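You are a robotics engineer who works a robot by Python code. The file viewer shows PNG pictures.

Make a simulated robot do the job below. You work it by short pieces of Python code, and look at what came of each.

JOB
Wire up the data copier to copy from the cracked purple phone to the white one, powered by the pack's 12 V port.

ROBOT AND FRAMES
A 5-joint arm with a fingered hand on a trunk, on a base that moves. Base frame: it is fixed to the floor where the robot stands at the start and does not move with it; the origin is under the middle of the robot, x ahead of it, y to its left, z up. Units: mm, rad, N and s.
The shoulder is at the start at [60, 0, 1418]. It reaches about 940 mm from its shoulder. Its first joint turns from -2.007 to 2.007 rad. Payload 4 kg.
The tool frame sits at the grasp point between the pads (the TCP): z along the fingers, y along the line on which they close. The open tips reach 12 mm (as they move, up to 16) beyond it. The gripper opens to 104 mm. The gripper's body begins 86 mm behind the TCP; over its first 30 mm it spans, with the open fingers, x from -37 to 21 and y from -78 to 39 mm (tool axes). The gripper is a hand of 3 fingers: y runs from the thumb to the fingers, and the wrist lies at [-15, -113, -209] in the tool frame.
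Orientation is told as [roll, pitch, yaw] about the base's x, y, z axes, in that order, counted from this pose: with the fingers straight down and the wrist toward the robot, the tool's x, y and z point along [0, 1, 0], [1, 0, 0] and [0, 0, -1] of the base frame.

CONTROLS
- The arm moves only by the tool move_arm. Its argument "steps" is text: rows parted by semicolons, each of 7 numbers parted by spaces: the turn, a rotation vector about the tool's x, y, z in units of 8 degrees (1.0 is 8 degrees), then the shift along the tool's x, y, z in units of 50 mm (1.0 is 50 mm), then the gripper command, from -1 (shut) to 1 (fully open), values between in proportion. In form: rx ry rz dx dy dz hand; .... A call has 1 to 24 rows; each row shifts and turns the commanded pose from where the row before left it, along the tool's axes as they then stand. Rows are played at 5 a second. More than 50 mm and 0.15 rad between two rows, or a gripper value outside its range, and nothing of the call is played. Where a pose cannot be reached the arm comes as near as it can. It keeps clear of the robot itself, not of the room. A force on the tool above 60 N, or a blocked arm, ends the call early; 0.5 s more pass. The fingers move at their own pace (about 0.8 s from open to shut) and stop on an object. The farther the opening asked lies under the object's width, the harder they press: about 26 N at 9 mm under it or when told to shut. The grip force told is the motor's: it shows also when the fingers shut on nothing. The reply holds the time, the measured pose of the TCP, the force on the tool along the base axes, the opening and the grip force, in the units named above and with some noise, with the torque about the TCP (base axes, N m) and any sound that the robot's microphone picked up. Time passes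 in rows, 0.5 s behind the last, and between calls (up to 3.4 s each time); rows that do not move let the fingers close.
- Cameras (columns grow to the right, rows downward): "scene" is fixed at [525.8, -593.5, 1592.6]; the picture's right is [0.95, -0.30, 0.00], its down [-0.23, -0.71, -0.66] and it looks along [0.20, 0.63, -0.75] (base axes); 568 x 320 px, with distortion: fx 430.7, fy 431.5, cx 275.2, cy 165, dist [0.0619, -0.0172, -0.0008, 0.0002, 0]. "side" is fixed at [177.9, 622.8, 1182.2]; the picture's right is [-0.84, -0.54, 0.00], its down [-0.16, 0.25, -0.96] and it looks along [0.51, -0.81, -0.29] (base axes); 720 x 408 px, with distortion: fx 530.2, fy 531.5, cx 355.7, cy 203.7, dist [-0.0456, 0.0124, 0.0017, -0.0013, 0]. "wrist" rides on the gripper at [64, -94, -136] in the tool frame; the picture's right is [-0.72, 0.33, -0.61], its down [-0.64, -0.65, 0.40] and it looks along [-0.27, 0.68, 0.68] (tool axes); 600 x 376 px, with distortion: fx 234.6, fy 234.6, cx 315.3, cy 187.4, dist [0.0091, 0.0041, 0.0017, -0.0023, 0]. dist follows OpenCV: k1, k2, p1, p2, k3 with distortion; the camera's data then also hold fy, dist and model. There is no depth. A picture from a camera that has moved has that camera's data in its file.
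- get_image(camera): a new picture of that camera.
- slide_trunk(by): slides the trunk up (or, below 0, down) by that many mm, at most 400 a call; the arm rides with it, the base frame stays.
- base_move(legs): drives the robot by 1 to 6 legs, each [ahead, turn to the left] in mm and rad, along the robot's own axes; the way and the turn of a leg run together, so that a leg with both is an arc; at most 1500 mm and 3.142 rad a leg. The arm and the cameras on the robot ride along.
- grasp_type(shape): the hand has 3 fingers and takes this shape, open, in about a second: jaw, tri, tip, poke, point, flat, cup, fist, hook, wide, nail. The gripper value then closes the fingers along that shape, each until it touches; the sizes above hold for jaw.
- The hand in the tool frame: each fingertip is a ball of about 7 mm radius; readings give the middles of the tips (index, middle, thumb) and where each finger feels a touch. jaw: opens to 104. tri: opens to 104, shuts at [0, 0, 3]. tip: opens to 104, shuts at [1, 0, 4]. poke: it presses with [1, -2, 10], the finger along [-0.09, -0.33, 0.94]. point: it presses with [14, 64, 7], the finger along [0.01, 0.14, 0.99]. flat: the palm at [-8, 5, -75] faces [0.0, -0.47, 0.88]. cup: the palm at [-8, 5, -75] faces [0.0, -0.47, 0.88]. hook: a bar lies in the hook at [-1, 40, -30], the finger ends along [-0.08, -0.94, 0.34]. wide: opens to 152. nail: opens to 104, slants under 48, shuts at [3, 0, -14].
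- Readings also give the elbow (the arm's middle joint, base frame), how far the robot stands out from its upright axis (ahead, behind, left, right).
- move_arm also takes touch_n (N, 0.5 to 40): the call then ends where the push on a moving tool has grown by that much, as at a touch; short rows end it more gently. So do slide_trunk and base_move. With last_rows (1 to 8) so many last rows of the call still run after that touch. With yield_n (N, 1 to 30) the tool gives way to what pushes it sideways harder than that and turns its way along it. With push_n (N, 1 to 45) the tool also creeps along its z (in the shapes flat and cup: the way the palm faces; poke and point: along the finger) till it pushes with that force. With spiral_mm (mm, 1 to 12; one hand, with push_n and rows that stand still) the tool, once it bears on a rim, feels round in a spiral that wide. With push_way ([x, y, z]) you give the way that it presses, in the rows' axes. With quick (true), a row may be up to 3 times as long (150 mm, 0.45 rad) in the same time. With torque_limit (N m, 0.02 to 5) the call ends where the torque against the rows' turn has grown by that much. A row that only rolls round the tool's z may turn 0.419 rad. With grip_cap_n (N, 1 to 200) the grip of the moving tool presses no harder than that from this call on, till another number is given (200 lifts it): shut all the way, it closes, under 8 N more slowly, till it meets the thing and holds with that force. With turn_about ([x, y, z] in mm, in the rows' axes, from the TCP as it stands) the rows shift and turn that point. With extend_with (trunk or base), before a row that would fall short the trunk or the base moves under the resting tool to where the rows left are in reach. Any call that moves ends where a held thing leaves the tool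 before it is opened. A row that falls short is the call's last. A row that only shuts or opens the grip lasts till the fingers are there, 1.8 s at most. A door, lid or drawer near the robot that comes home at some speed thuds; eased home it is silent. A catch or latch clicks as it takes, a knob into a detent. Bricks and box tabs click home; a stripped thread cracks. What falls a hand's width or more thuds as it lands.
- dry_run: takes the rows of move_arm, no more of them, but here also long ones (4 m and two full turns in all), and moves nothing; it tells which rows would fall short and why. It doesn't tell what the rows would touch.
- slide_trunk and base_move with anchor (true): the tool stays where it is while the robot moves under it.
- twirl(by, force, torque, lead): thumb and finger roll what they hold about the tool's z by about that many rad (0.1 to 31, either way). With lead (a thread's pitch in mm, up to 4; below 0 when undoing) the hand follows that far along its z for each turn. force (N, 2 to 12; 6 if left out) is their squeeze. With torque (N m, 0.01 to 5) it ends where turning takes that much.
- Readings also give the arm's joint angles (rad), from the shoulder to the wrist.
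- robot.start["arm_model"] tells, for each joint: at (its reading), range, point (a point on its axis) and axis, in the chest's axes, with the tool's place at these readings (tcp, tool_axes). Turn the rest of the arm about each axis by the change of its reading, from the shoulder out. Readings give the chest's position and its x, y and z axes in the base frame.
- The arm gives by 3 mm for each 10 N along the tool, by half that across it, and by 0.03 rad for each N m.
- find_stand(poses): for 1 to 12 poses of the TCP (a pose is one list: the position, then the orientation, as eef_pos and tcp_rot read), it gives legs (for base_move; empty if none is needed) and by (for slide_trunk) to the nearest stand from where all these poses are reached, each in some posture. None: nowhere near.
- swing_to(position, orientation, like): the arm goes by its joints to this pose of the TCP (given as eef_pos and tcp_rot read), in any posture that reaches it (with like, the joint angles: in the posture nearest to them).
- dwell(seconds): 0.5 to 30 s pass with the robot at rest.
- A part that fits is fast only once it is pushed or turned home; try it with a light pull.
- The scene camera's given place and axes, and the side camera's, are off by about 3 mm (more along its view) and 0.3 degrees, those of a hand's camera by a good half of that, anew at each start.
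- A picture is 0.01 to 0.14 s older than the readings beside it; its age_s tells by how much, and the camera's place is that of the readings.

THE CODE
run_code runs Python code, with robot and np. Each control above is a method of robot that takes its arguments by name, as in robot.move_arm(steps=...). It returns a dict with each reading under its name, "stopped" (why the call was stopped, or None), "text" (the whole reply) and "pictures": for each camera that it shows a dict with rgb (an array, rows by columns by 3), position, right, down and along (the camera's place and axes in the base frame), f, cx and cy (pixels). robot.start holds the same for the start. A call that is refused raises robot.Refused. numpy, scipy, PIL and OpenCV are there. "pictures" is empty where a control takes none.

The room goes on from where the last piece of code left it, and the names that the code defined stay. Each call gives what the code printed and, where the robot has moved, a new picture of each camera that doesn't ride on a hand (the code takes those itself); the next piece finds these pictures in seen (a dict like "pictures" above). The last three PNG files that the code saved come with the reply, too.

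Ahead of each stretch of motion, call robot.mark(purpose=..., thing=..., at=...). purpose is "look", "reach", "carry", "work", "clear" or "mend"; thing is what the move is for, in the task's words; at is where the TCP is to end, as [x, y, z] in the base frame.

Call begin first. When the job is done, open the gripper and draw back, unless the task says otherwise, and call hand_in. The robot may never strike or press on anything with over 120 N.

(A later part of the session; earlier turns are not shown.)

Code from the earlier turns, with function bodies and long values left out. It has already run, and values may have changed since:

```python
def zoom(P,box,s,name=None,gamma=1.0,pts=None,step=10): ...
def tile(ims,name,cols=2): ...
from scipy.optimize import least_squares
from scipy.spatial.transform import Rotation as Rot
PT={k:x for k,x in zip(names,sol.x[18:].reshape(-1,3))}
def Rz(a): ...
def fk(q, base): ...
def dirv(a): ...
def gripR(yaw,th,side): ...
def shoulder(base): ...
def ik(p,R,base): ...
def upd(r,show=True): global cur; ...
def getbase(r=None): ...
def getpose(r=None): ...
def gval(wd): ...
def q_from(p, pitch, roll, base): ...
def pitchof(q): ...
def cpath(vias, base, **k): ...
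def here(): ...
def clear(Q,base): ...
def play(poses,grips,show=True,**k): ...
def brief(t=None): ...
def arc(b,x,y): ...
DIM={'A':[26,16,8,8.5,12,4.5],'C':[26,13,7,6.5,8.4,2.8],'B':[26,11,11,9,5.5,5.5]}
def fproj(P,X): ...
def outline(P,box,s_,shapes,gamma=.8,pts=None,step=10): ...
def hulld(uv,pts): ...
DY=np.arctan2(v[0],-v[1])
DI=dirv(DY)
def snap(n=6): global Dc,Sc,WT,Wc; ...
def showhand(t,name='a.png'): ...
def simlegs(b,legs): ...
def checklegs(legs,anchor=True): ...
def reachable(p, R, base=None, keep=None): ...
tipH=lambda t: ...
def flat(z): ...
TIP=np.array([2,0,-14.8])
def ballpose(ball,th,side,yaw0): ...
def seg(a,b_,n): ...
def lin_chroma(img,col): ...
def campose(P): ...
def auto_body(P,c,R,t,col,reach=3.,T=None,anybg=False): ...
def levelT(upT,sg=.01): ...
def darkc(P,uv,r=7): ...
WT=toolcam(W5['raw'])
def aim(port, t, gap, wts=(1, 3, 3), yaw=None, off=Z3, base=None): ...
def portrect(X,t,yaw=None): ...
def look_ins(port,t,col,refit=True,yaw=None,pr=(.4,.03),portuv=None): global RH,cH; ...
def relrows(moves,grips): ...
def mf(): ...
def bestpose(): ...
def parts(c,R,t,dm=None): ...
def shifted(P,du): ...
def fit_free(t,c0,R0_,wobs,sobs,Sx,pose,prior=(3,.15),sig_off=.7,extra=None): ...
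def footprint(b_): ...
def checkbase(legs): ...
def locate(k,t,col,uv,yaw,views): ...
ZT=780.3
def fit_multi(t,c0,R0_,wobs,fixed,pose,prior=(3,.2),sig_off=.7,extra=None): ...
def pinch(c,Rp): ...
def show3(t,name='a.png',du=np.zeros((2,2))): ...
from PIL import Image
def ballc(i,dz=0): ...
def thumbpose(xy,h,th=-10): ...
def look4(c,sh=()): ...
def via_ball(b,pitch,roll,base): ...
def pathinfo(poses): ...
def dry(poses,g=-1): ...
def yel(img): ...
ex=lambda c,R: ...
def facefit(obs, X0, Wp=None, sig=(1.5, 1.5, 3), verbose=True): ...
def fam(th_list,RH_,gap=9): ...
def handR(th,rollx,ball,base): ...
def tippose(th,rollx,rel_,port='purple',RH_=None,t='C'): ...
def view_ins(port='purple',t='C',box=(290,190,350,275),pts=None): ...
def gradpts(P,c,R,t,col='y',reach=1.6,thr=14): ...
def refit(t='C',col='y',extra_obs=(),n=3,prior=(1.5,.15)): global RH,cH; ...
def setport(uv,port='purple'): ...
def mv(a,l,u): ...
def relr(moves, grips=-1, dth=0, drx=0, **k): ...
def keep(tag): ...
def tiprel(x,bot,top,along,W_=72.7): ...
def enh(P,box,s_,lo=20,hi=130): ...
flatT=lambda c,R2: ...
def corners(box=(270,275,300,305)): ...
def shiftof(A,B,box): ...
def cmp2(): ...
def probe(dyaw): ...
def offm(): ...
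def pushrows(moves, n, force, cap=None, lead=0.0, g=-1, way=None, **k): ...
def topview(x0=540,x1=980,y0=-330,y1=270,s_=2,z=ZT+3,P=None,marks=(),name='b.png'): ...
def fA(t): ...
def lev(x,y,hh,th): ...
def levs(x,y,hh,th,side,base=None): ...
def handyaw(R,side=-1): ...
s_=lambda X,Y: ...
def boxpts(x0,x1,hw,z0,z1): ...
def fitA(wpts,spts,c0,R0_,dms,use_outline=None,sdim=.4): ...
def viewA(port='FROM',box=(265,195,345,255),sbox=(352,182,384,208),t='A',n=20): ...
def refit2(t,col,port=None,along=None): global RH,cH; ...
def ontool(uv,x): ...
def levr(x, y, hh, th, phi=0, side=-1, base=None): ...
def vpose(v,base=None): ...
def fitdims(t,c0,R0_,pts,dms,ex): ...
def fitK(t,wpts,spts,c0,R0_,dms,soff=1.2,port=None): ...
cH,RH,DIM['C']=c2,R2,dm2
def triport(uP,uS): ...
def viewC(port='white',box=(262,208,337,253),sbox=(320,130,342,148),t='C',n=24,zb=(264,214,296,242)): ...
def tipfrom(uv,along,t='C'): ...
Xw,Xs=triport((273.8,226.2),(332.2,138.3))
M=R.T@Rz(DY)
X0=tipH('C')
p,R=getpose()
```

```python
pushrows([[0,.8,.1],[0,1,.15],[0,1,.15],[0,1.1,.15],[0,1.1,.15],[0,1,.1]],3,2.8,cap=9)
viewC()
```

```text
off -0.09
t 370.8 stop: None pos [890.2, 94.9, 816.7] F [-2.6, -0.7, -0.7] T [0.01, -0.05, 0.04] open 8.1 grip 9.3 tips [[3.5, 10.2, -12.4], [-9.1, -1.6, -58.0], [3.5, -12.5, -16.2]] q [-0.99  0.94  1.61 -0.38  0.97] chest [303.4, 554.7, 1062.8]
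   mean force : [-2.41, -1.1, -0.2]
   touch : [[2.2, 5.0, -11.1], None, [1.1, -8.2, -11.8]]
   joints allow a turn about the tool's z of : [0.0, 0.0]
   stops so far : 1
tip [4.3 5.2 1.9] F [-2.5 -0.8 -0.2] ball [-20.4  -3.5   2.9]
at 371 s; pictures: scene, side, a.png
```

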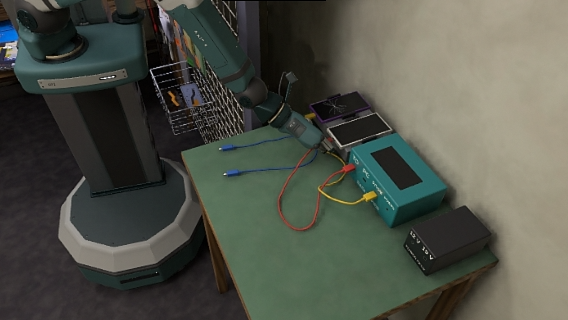

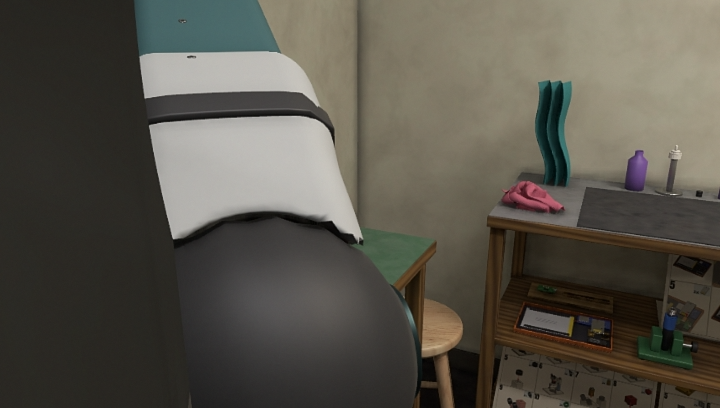

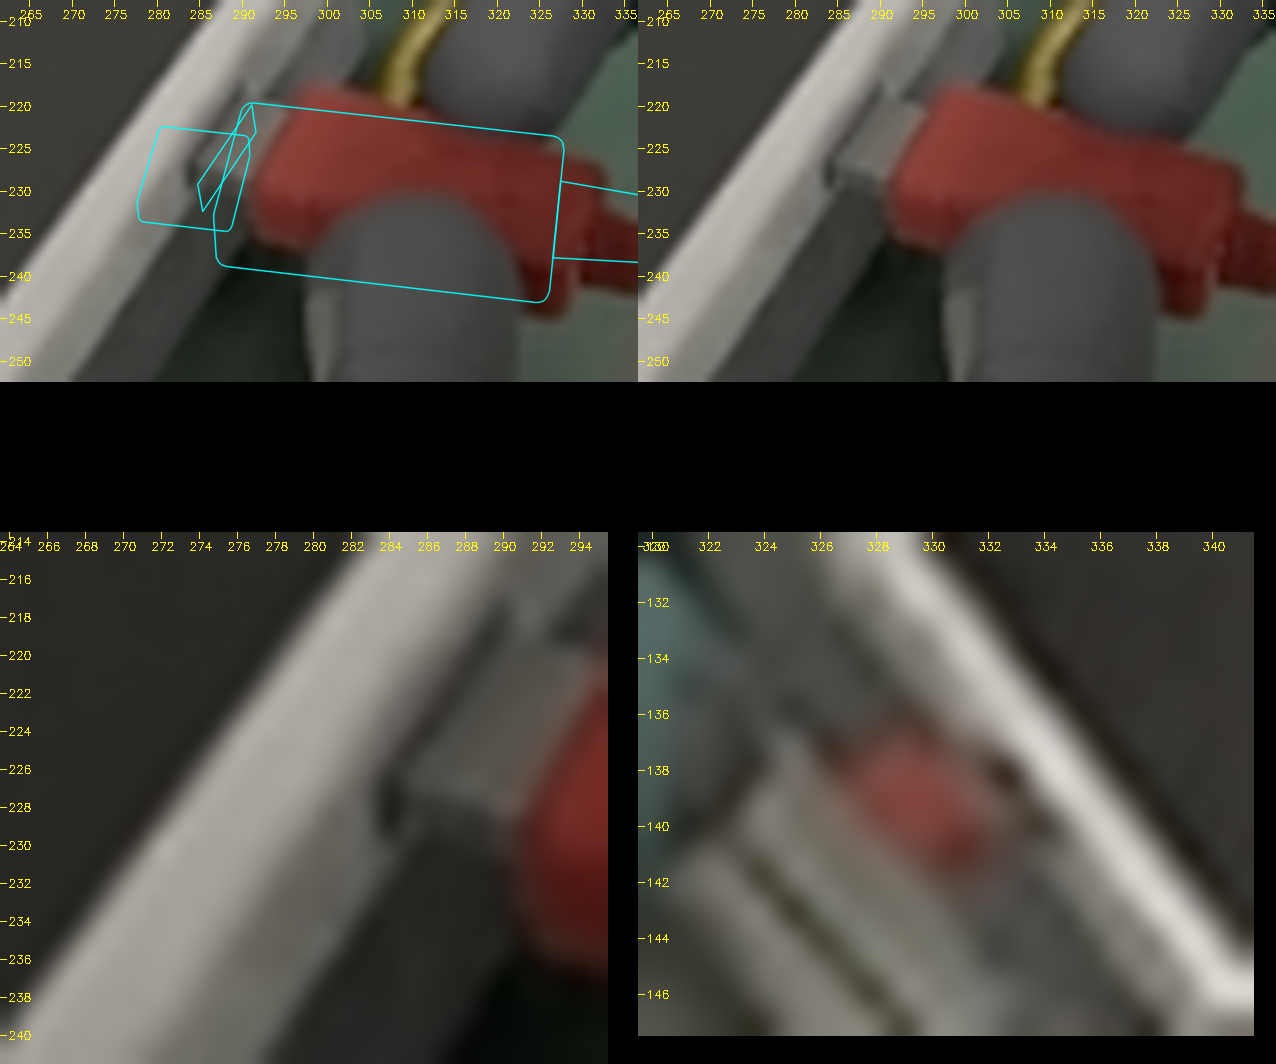

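```python
zoom(WT,(278,208,353,253),16,'b.png',gamma=.7,step=5)
wp={'bTR':(297.0,217.0),'bTL':(290.8,230.0),'bBL':(291.0,235.2),'rTR':(333.0,226.0),'rTL':(328.8,239.6),'rBL':(327.8,245.6)}
c1,R1,dm1=fitK('C',wp,{},cH,RH,DIM['C'])
p,R=getpose(); print((Rz(DY).T@(p+R@(c1+R1@[20.1,0,0])-PT['white'])).round(1))
outline_=outline(WT,(278,208,353,253),16,parts(c1,R1,'C',dm1),gamma=.7,step=5); Image.fromarray(outline_).save('a.png')
```

```text
ypr(port) [ 7.8 -3.7  1.8] sd rpy [2.4 1.9 1.4] dims [26.8 12.6  6.7  6.7  8.4  2.8] pinch [-1.2  0.2  2.7] soff [0. 0. 0.] rms 0.3
[2.1 0.6 2.3]
at 371 s; pictures: b.png, a.png
```

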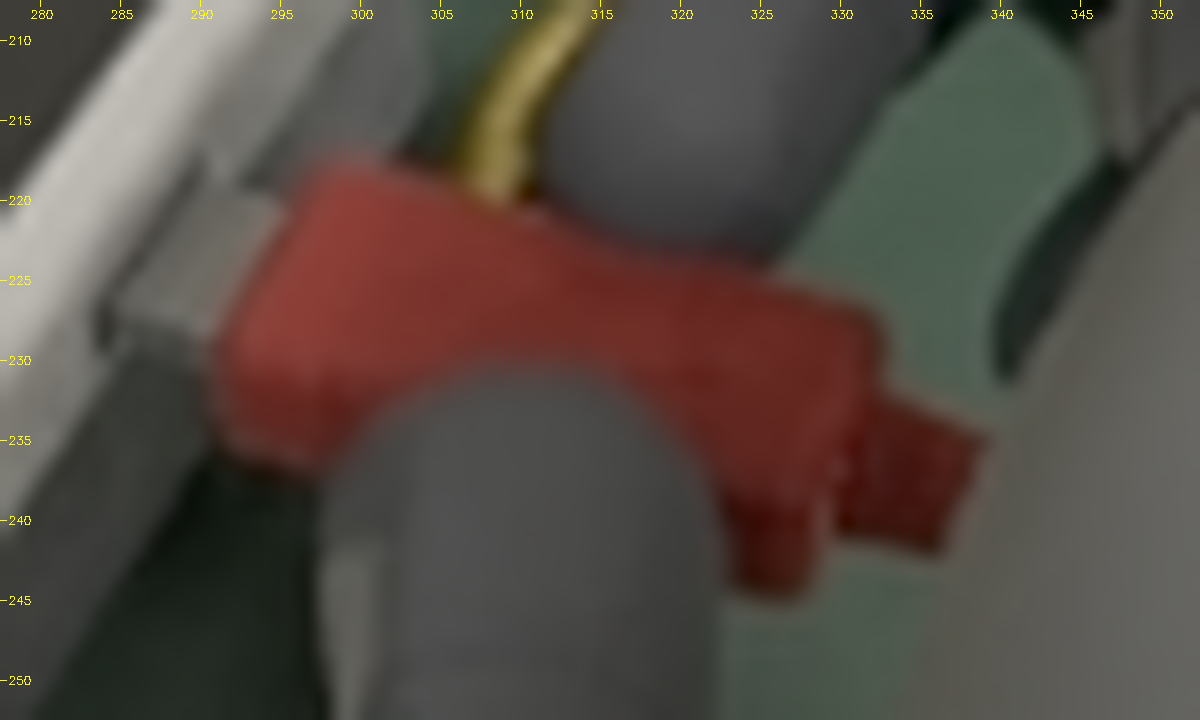

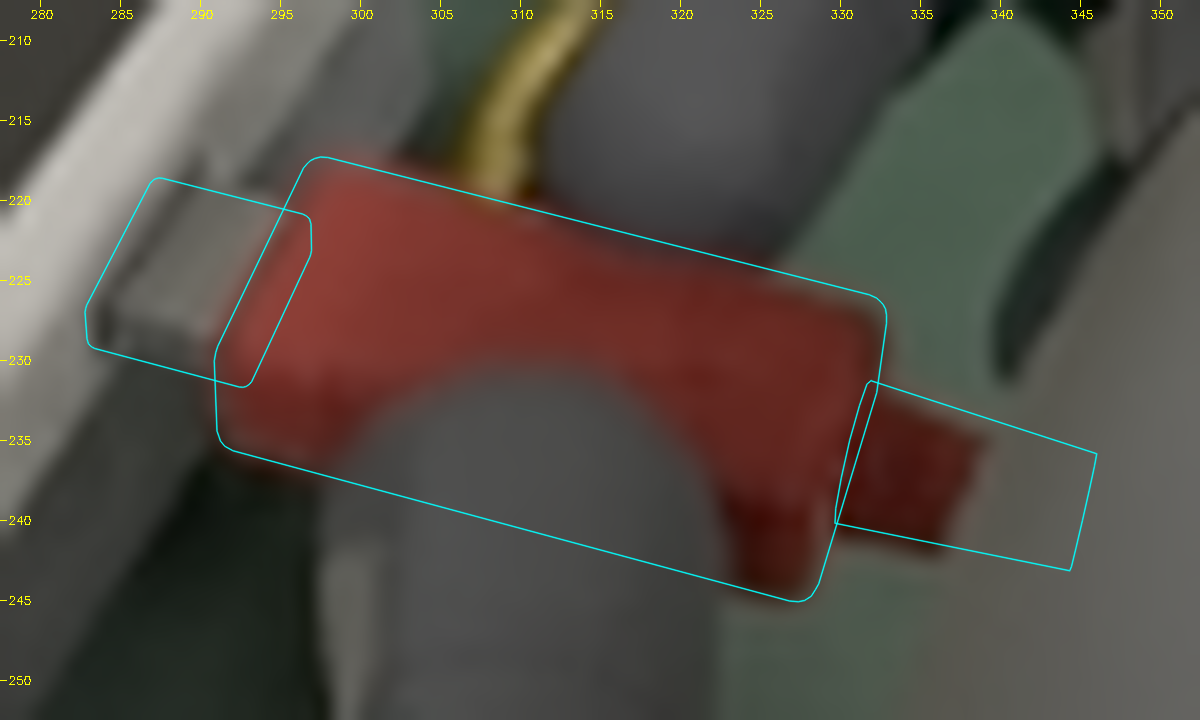

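```python
pushrows([[0,.9,.3],[0,.9,.3],[0,.9,.2]],4,4.5,cap=20)
viewC(zb=(276,210,308,238))
```

```text
off 0.09
t 372.4 stop: None pos [889.7, 98.2, 816.1] F [-4.4, -3.8, -0.7] T [-0.02, -0.05, -0.04] open 7.5 grip 19.5 tips [[3.0, 11.4, -13.1], [-9.1, -1.6, -58.0], [4.0, -12.8, -15.3]] q [-0.99  0.94  1.62 -0.38  0.97] chest [302.8, 554.3, 1062.9]
   mean force : [-3.48, -3.33, -0.4]
   touch : [[1.5, 5.6, -8.4], None, [0.8, -7.9, -10.5]]
   joints allow a turn about the tool's z of : [0.0, 0.0]
   stops so far : 1
tip [4.1 8.5 1.4] F [-3.8 -2.9 -0.4] ball [-20.6  -0.2   2.3]
at 372 s; pictures: scene, side, a.png
```

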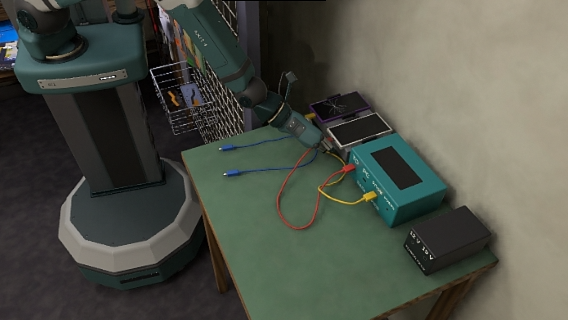

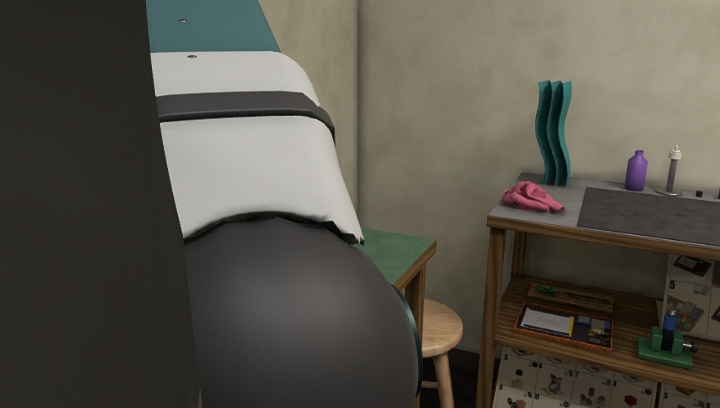

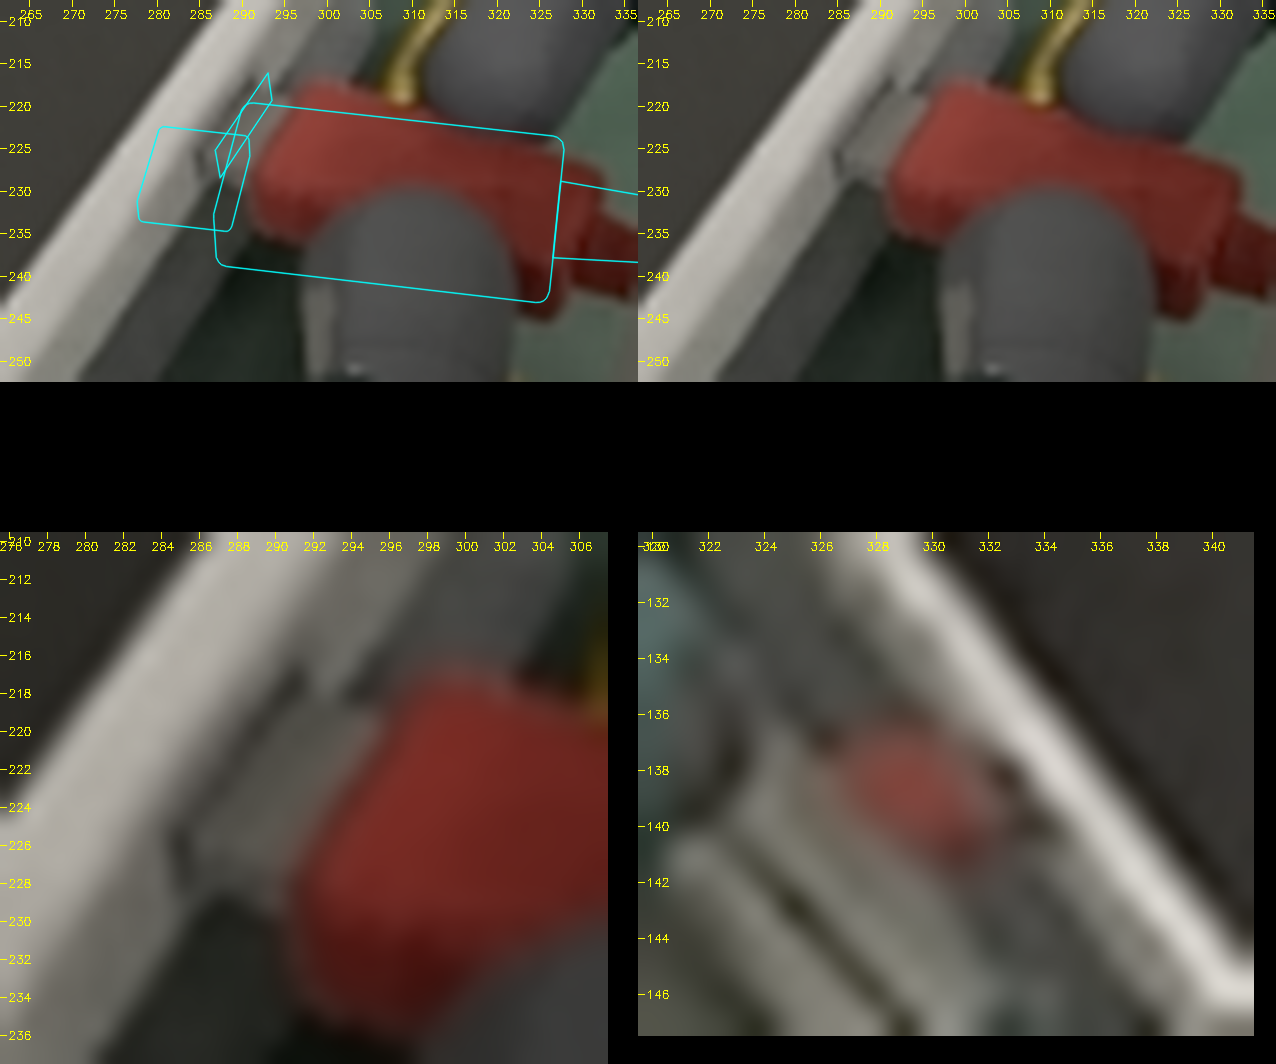

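```python
pushrows([[0,.3,.15],[0,.2,.15]],5,17,cap=28)
viewC(zb=(280,210,312,238))
```

```text
off 0.09
t 374.0 stop: None pos [897.6, 97.8, 817.1] F [-11.2, -4.1, -0.7] T [0.01, -0.1, 0.01] open 7.5 grip 26.5 tips [[3.0, 11.4, -13.1], [-9.1, -1.6, -58.0], [3.3, -12.5, -14.9]] q [-1.    0.95  1.59 -0.36  0.98] chest [303.0, 555.4, 1062.2]
   mean force : [-10.13, -5.88, 0.36]
   touch : [[0.2, 6.4, -8.3], None, [0.3, -7.3, -9.6]]
   joints allow a turn about the tool's z of : [0.0, 0.0]
   stops so far : 1
tip [11.8  7.3  2.4] F [-10.7  -4.7   0.4] ball [-12.8  -1.6   3.3]
at 374 s; pictures: scene, side, a.png
```

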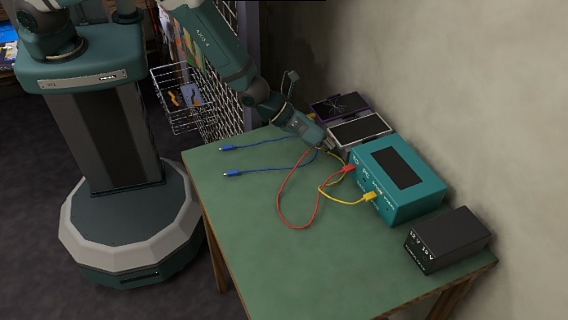

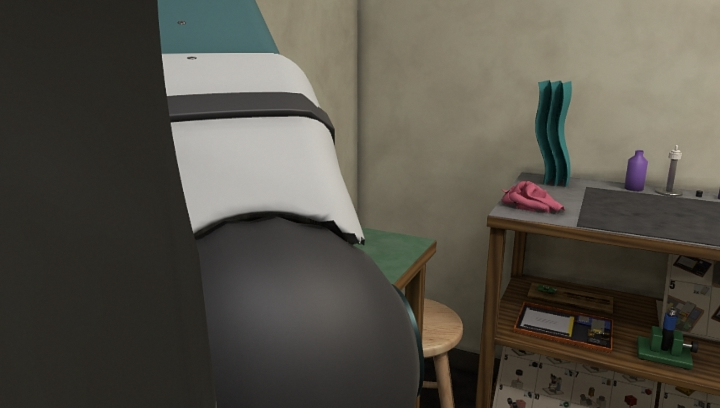

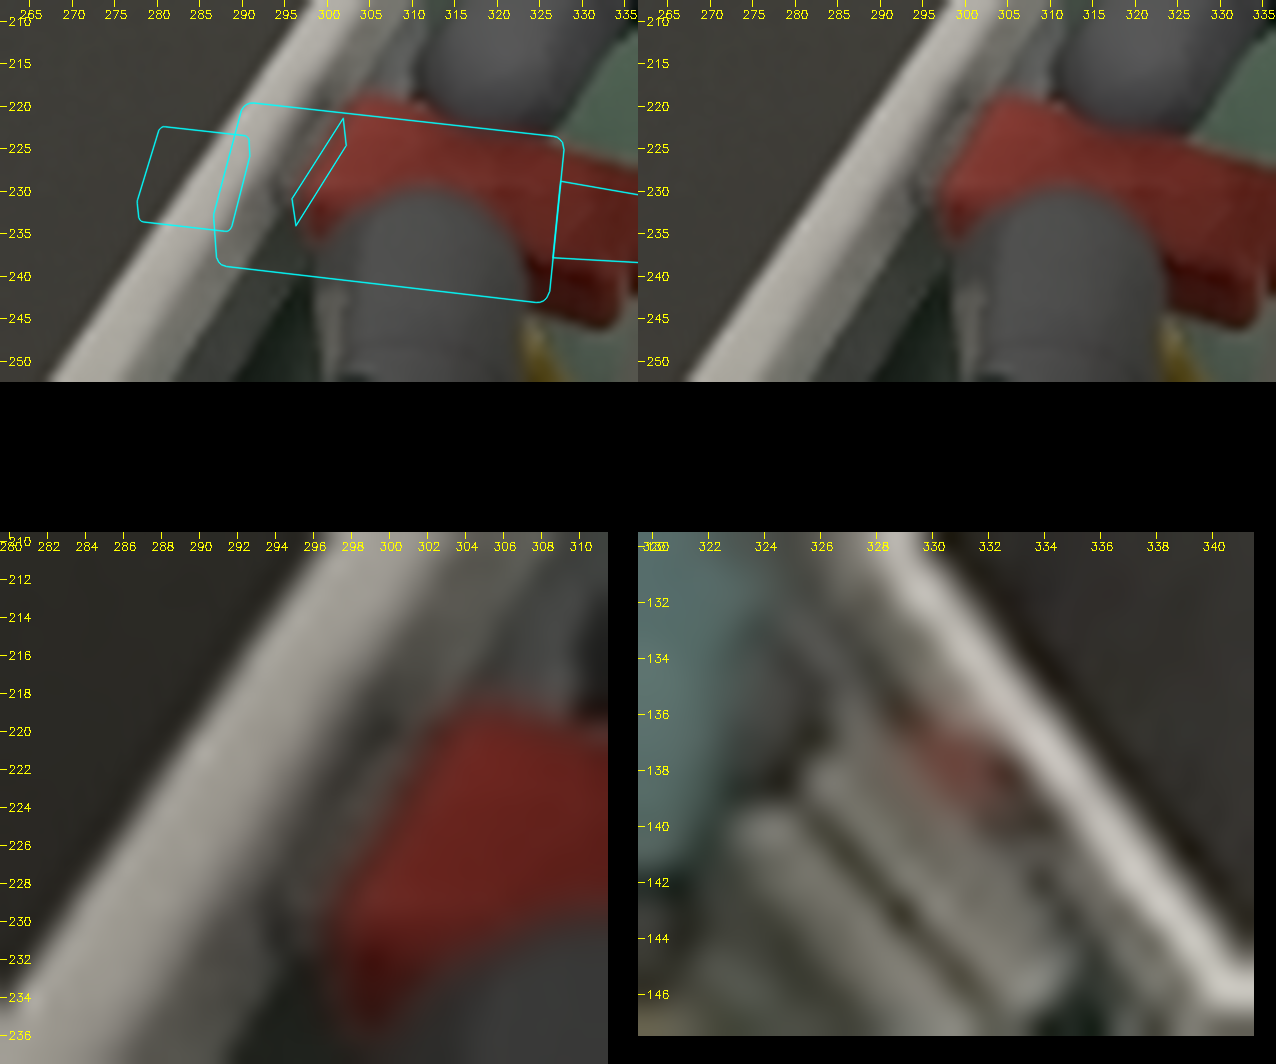

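```python
pushrows([[-1.5,0,0],[-1,0,0]],5,2.5,cap=7)
viewC(box=(272,208,347,253),zb=(280,210,312,238))
```

```text
off 0.52
t 375.7 stop: None pos [897.7, 99.2, 817.2] F [-0.8, -2.7, 0.0] T [0.0, -0.03, -0.01] open 7.7 grip 7.2 tips [[3.0, 11.4, -13.1], [-9.2, -2.1, -58.3], [3.6, -12.9, -15.0]] q [-1.    0.95  1.59 -0.36  0.97] chest [303.7, 555.1, 1062.7]
   mean force : [-1.05, -2.91, 0.01]
   touch : [[2.2, 6.2, -10.3], None, [2.3, -7.1, -13.8]]
   joints allow a turn about the tool's z of : [0.0, 0.0]
   heard : snap
   stops so far : 1
tip [12.1  8.7  2.5] F [-1.4 -2.8  0. ] ball [-12.5  -0.2   3.4]
at 376 s; pictures: scene, side, a.png
```

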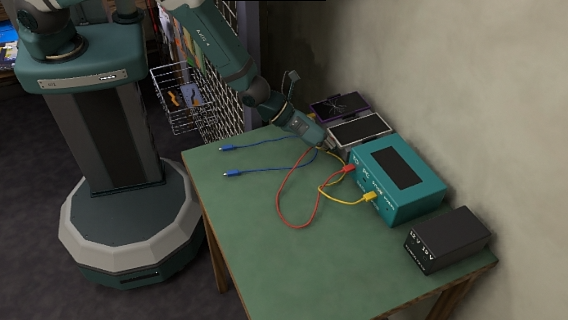

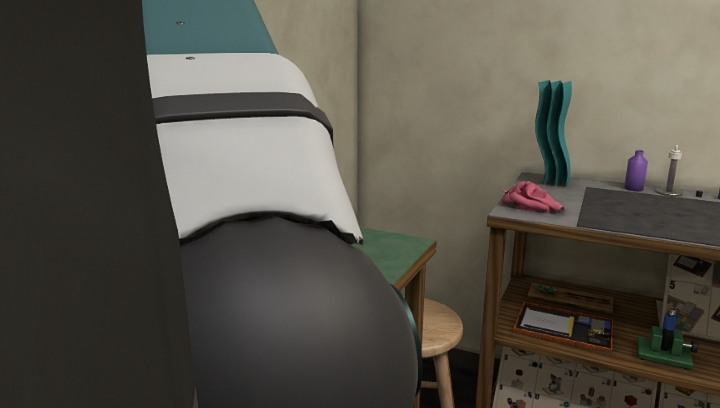

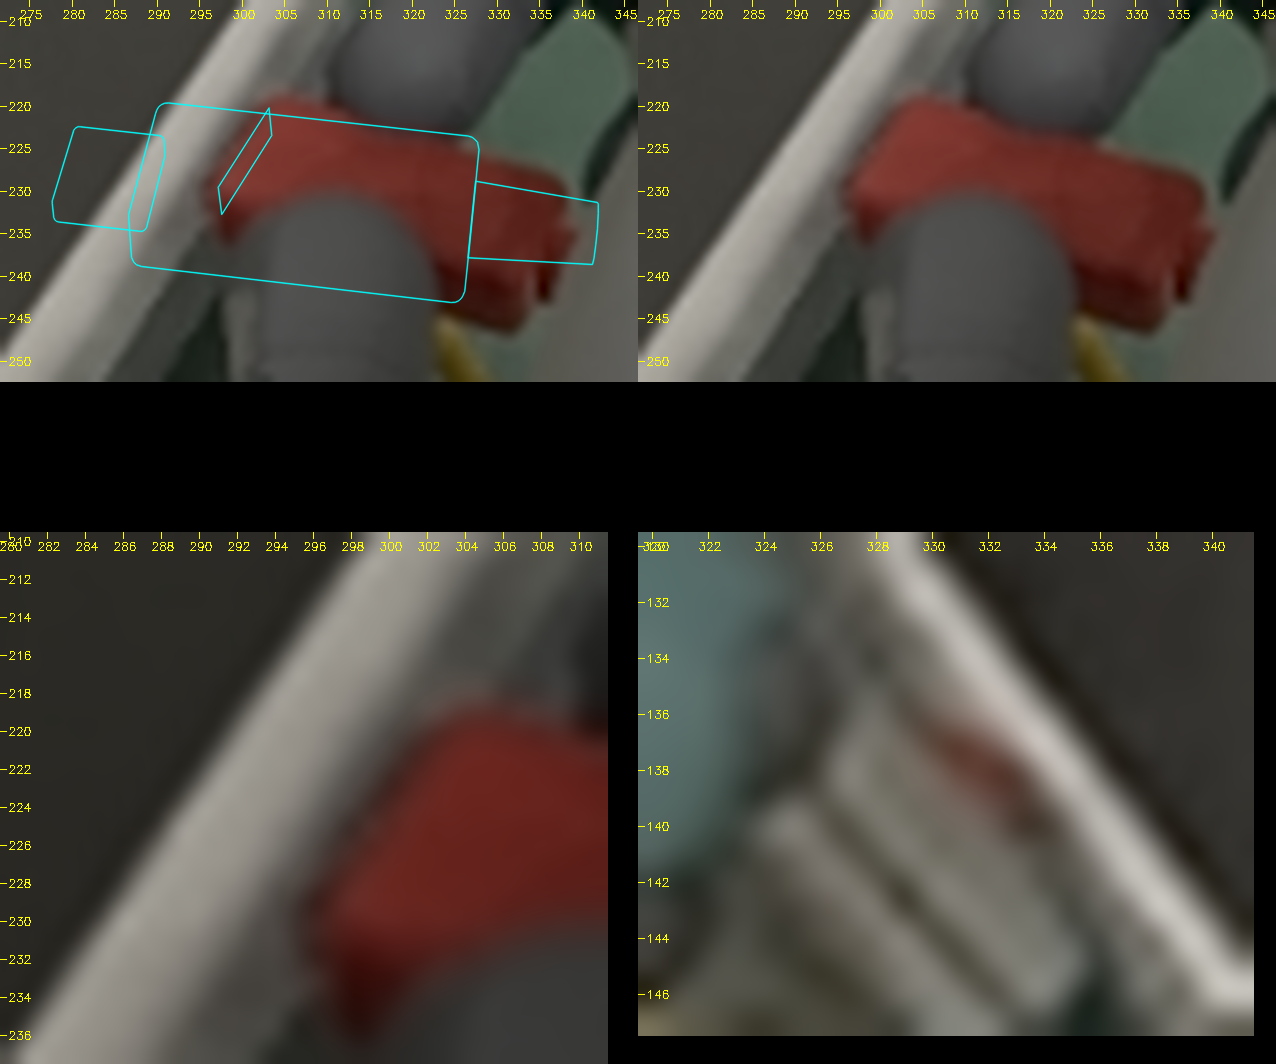

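```python
keepW=WT
pushrows([[-.8,-.6,0],[-.8,-.5,0],[-.5,0,0]],4,None,cap=13)
viewC(box=(272,208,347,253),zb=(280,210,312,238))
```

```text
off 0.0
t 377.2 stop: None pos [897.2, 98.8, 817.1] F [0.6, -1.9, 0.9] T [0.01, 0.01, -0.04] open 6.5 grip 13.5 tips [[2.6, 9.9, -12.8], [-9.2, -2.1, -58.3], [4.2, -13.0, -15.2]] q [-1.    0.95  1.6  -0.37  0.97] chest [303.8, 555.2, 1062.7]
   mean force : [0.58, -2.34, 1.05]
   touch : [[3.1, 5.9, -8.7], None, [0.7, -9.2, -10.9]]
   joints allow a turn about the tool's z of : [0.0, 0.0]
   stops so far : 1
tip [11.6  8.4  2.4] F [ 0.3 -2.4  1. ] ball [-13.1  -0.5   3.3]
at 377 s; pictures: scene, side, a.png
```

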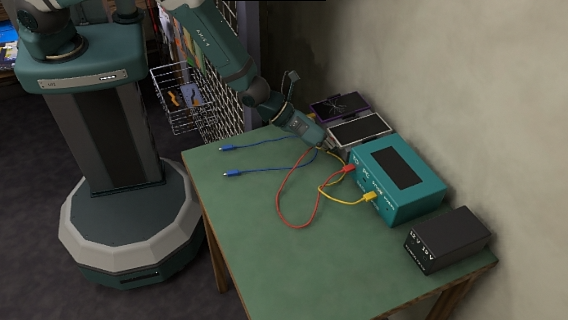

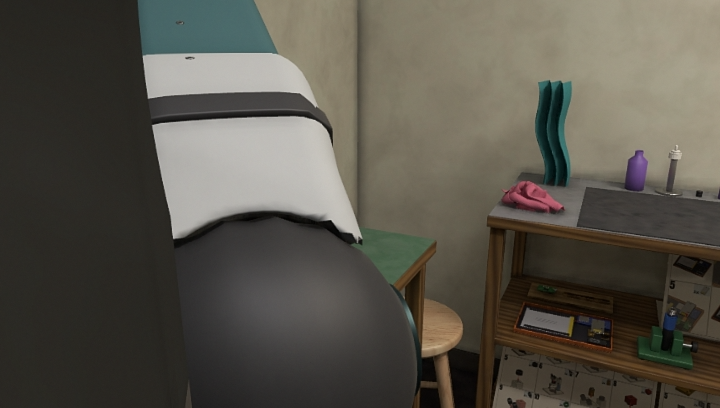

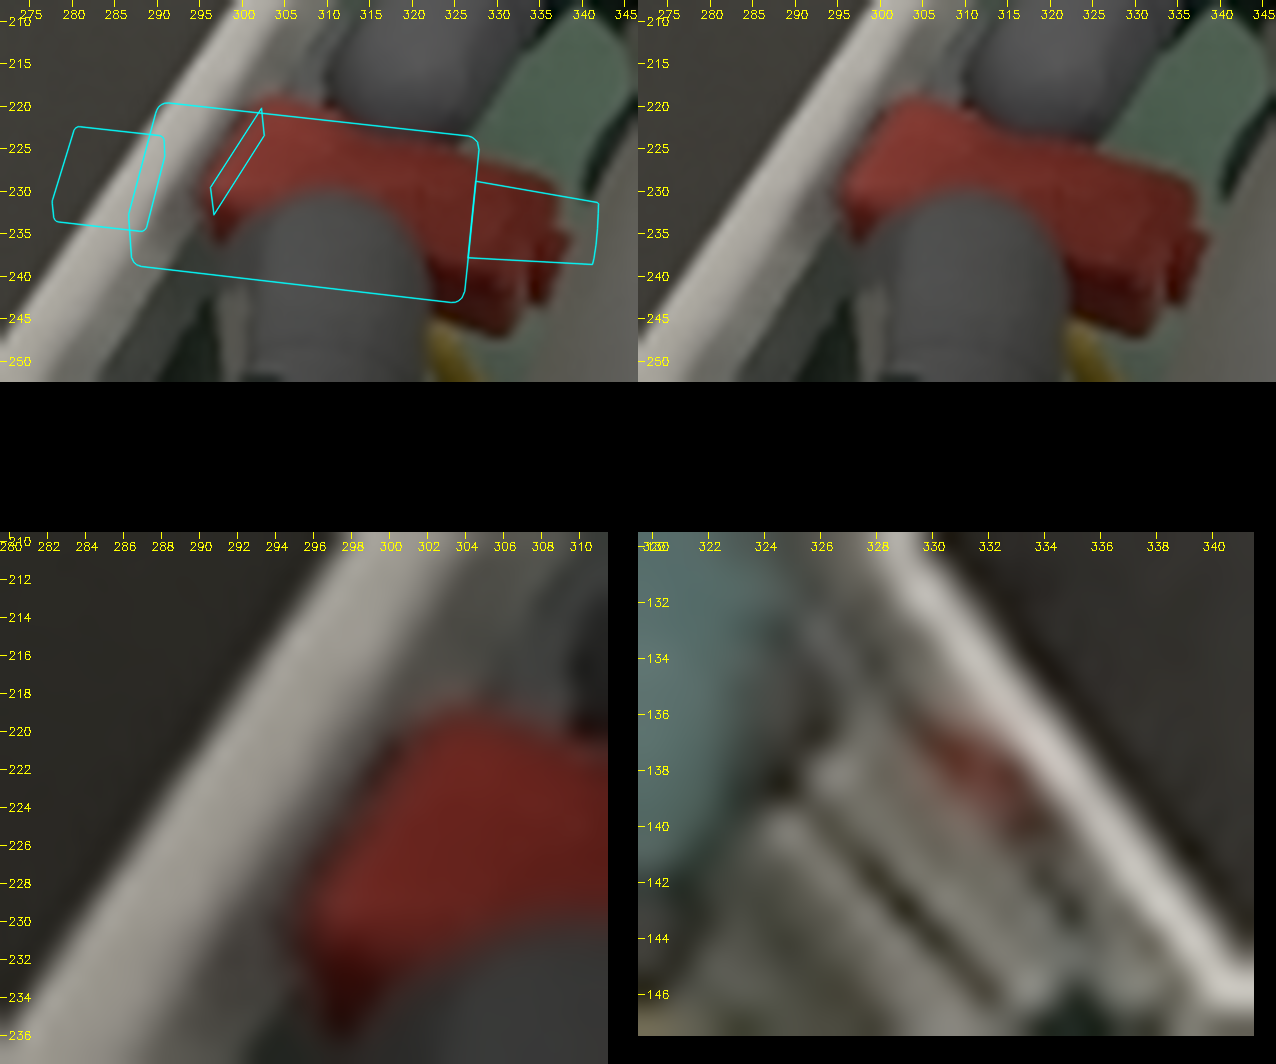

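```python
pushrows([[-.9,-.5,0],[-.9,-.4,0]],4,None)
viewC(box=(272,208,347,253),zb=(280,210,312,238))
```

```text
off 0.0
t 378.5 stop: None pos [895.5, 97.2, 816.0] F [4.1, -1.6, 0.4] T [0.0, 0.02, -0.02] open 5.8 grip 12.8 tips [[2.6, 9.9, -12.8], [-9.2, -2.1, -58.3], [4.5, -12.9, -13.3]] q [-0.99  0.95  1.6  -0.36  0.97] chest [304.2, 555.2, 1062.7]
   mean force : [3.25, -0.57, -0.22]
   touch : [[3.2, 5.2, -10.4], None, [2.5, -7.9, -12.0]]
   joints allow a turn about the tool's z of : [0.0, 0.0]
   stops so far : 1
tip [9.7 7.  1.2] F [ 3.2 -0.9 -0.2] ball [-14.9  -1.9   2.2]
at 379 s; pictures: scene, side, a.png
```

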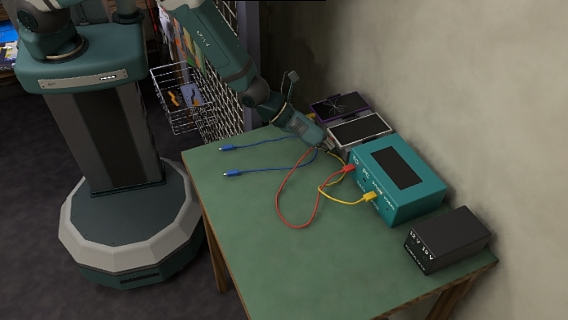

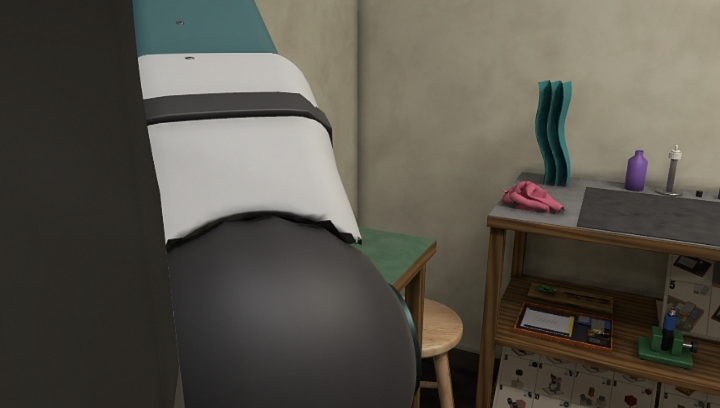

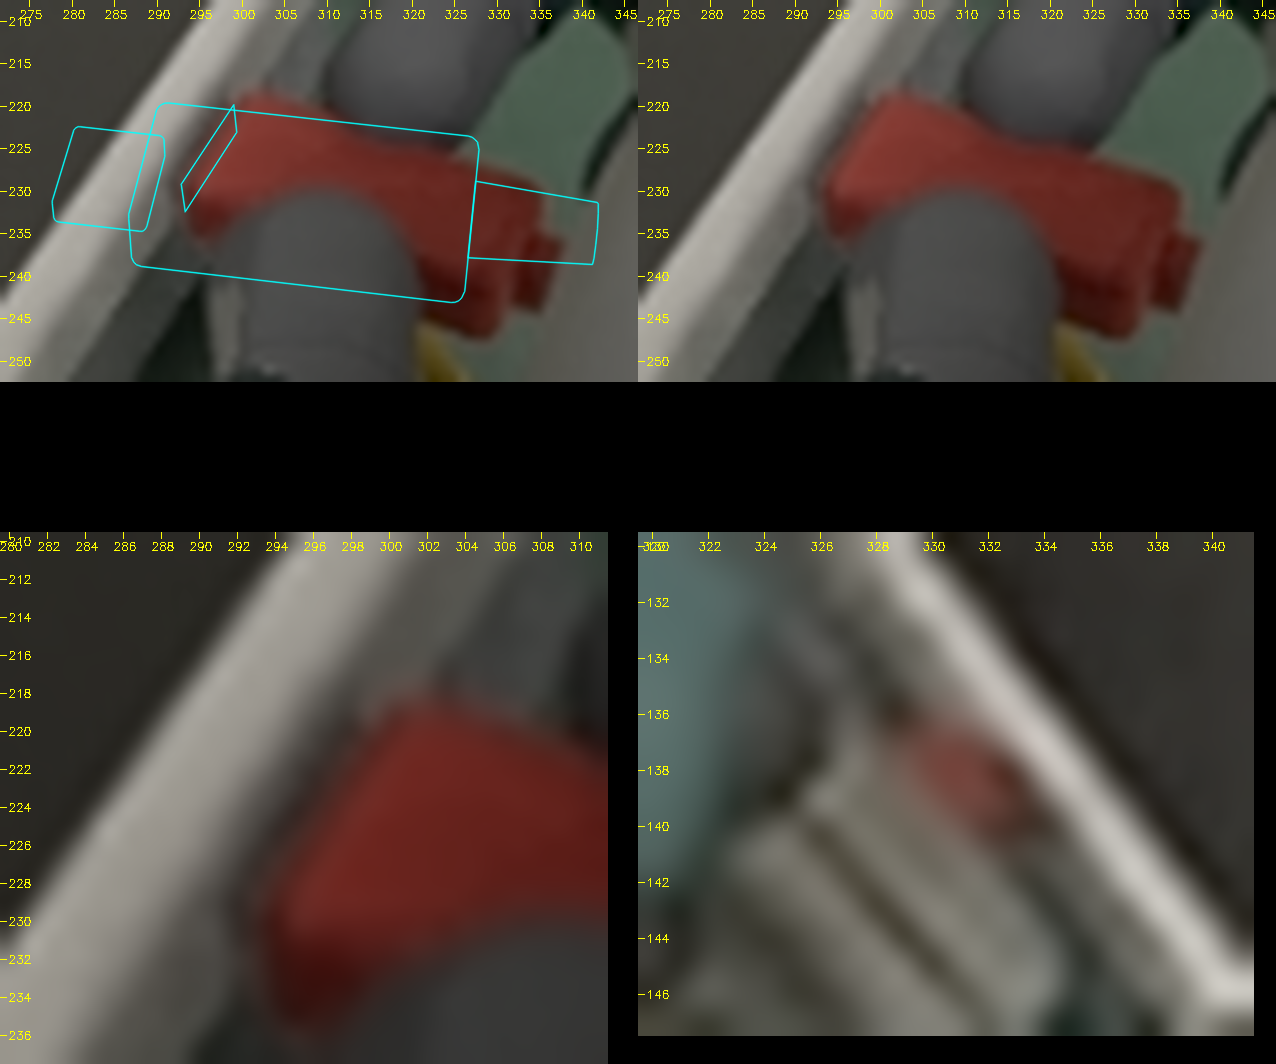

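```python
robot.mark(purpose='clear',thing='red cable USB-C plug',at=[860,80,850])
pushrows([[.3,0,0],[-.3,0,0],[-1.5,0,1],[-3,-.5,7],[-7,-1,13]],0,None,g=[gval(20),gval(28),gval(28),gval(28),gval(28)])
snap(16); zoom(WT,(150,150,400,376),4,'a.png',gamma=.7,step=20)
b=getbase()
a1=arc(b,245,385); e1_=simlegs(b,[a1])[-1]; a2=arc(e1_,296,-150); legs=[[float(x) for x in a1],[float(x) for x in a2]]; print(legs); checklegs(legs,False); checkbase(legs)
tr=simlegs(b,legs); BR=tr[-1]
def backv(x,y,hh,th,yaw0,side=1,base=None,phi=0):
    base=base or getbase(); yaw=np.radians(yaw0)
    R=Rot.from_rotvec(side*np.radians(phi)*dirv(yaw)).as_matrix()@gripR(yaw,np.radians(th),side)
    p,R,_=reachable(np.array([x,y,ZT+hh],float)-R@TIP,R,base,keep=TIP); q,_=ik(p,R,base); return (p,pitchof(q),q[4]) if q is not None else None
for th in(30,35,40,45,50):
    v=backv(644,98,8,th,170,base=BR); q=q_from(*v,BR); p,R,js=fk(q,BR); print(th,'yaw',round(handyaw(R,1),1),q,'wrist',js[3].round(),'cam',(p+R@[64,-94,-136]).round(),'post',clear(q[None],BR)[0])
```

```text
off 0.0
t 380.8 stop: None pos [883.3, 94.8, 836.8] F [0.1, -0.2, -0.1] T [-0.01, 0.0, -0.03] open 27.7 grip 0.0 tips [[2.3, 20.4, -12.5], [-8.0, -4.5, -46.6], [2.0, -22.0, -15.1]] q [-0.98  0.88  1.65 -0.36  0.97] chest [303.9, 555.2, 1062.7]
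   joints allow a turn about the tool's z of : [0.0, 0.0]
   stops so far : 1
[[182.26639238552139, -0.5346276891920638], [583.3266475815935, 1.3910429608797878]]
end [ 296.01 -150.11   -0.78 1062.7 ] shoulder [ 338.66 -192.31 1062.8 ] leg dist 347.0
{'legFL': 21, 'legFR': 68, 'stool': 106, 'bench': 184} end {'legFL': 98, 'legFR': 68, 'stool': 106, 'bench': 184}
30 yaw 166.3 [-1.53  1.    1.45  1.5   2.38] wrist [751. 189. 965.] cam [777. 162. 862.] post 17
35 yaw 169.6 [-1.52  1.04  1.39  1.57  2.28] wrist [760. 192. 957.] cam [779. 169. 852.] post 13
40 yaw 172.5 [-1.51  1.08  1.34  1.64  2.19] wrist [770. 196. 948.] cam [781. 175. 841.] post 10
45 yaw 174.9 [-1.51  1.13  1.27  1.71  2.11] wrist [779. 200. 938.] cam [781. 180. 830.] post 8
50 yaw 176.9 [-1.5   1.18  1.21  1.79  2.04] wrist [788. 204. 926.] cam [782. 185. 819.] post 7
at 381 s; pictures: scene, side, a.png
```

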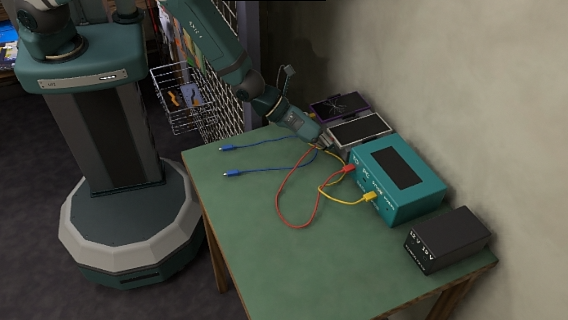

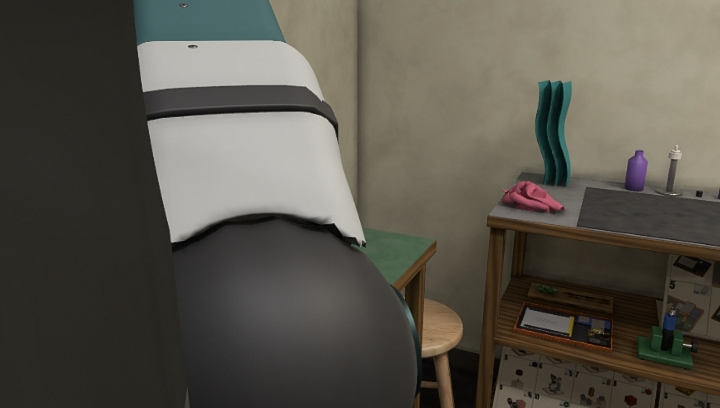

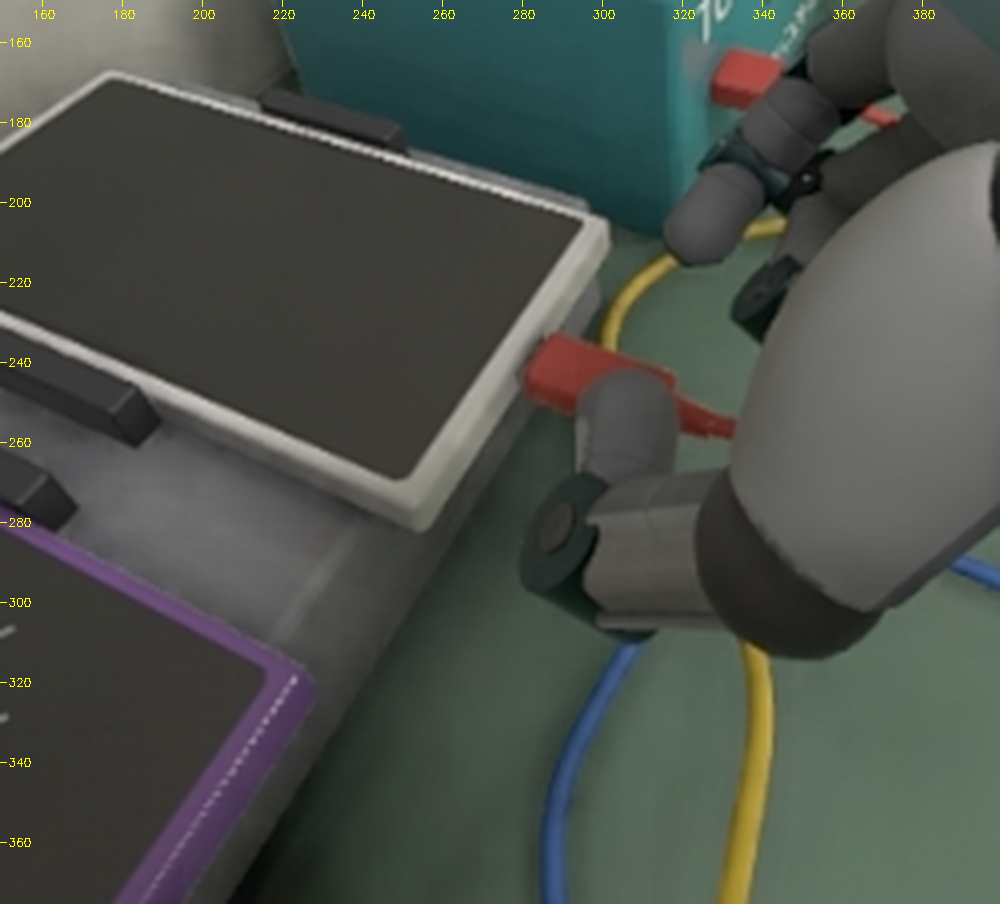

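```python
b=getbase(); sh=shoulder(b); tgt=sh+480*dirv(b[2]+.72); tgt[2]=905
h=here(); poses,Q=cpath([h,(h[0]+[-60,-25,35],h[1]-.2,h[2]+.08),(tgt,-1.4,1.6)],b); print(len(poses),Q[-1],clear(Q,b))
print([fk(Q[-1],t)[0].round().tolist() for t in tr[::4]+tr[-1:]], min(clear(Q[-1:],t)[0] for t in tr))
if dry(poses):
    robot.mark(purpose='reach',thing='blue power lead, first barrel plug',at=[636,99,776])
    play(poses,gval(30))
    snap(12); zoom(Wc,(0,0,600,376),2,'a.png',.7,step=40)
    if not cur['stopped']:
        upd(robot.base_move(legs=legs),False); brief(); b=getbase(); print(b,shoulder(b),footprint(np.array(b)))
        snap(12); topview(); zoom(Wc,(0,0,600,376),2,'c.png',.7,step=40)
```

```text
11 [-0.65  0.36  2.03  0.58  1.6 ] (37, 'lim', array([1.  , 0.67, 0.53, 1.43, 1.4 ]))
[[579.0, 98.0, 905.0], [525.0, 35.0, 905.0], [464.0, -22.0, 905.0], [397.0, -72.0, 905.0], [325.0, -114.0, 905.0], [289.0, -163.0, 905.0], [386.0, -234.0, 905.0], [499.0, -275.0, 905.0], [619.0, -284.0, 905.0], [736.0, -260.0, 905.0], [818.0, -221.0, 905.0]] 192
dry ok
t 383.5 stop: None pos [593.0, 114.7, 905.1] F [-1.2, 0.4, -0.2] T [-0.02, -0.01, 0.0] open 29.6 grip 0.1 tips [[2.5, 21.8, -12.9], [-8.0, -4.5, -46.6], [2.5, -23.4, -15.4]] q [-0.65  0.35  2.03  0.58  1.6 ] chest [303.7, 555.3, 1062.7]
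   joints allow a turn about the tool's z of : [0.175, -0.175]
   stops so far : 1
   err [0.98 0.28 0.1 ] [-0.05 -0.13 -0.02]
t 389.2 stop: None pos [818.0, -222.7, 905.7] F [-0.1, 1.0, 0.3] T [-0.02, -0.02, 0.01] open 29.6 grip 0.1 tips [[2.5, 21.8, -12.9], [-8.0, -4.5, -46.6], [2.5, -23.4, -15.4]] q [-0.65  0.36  2.03  0.58  1.61] chest [295.6, -156.1, 1062.6]
   stops so far : 1
   cut short : leg 2
(295.6, -156.1, np.float64(-0.7755689063782206), 1062.6) [ 338.44 -198.11 1062.7 ] {'legFL': np.float64(102.91833026295984), 'legFR': np.float64(65.83457760714765), 'stool': np.float64(101.39949664396823), 'bench': np.float64(177.9067818269097)}
at 389 s; pictures: scene, side, a.png, b.png, c.png
```

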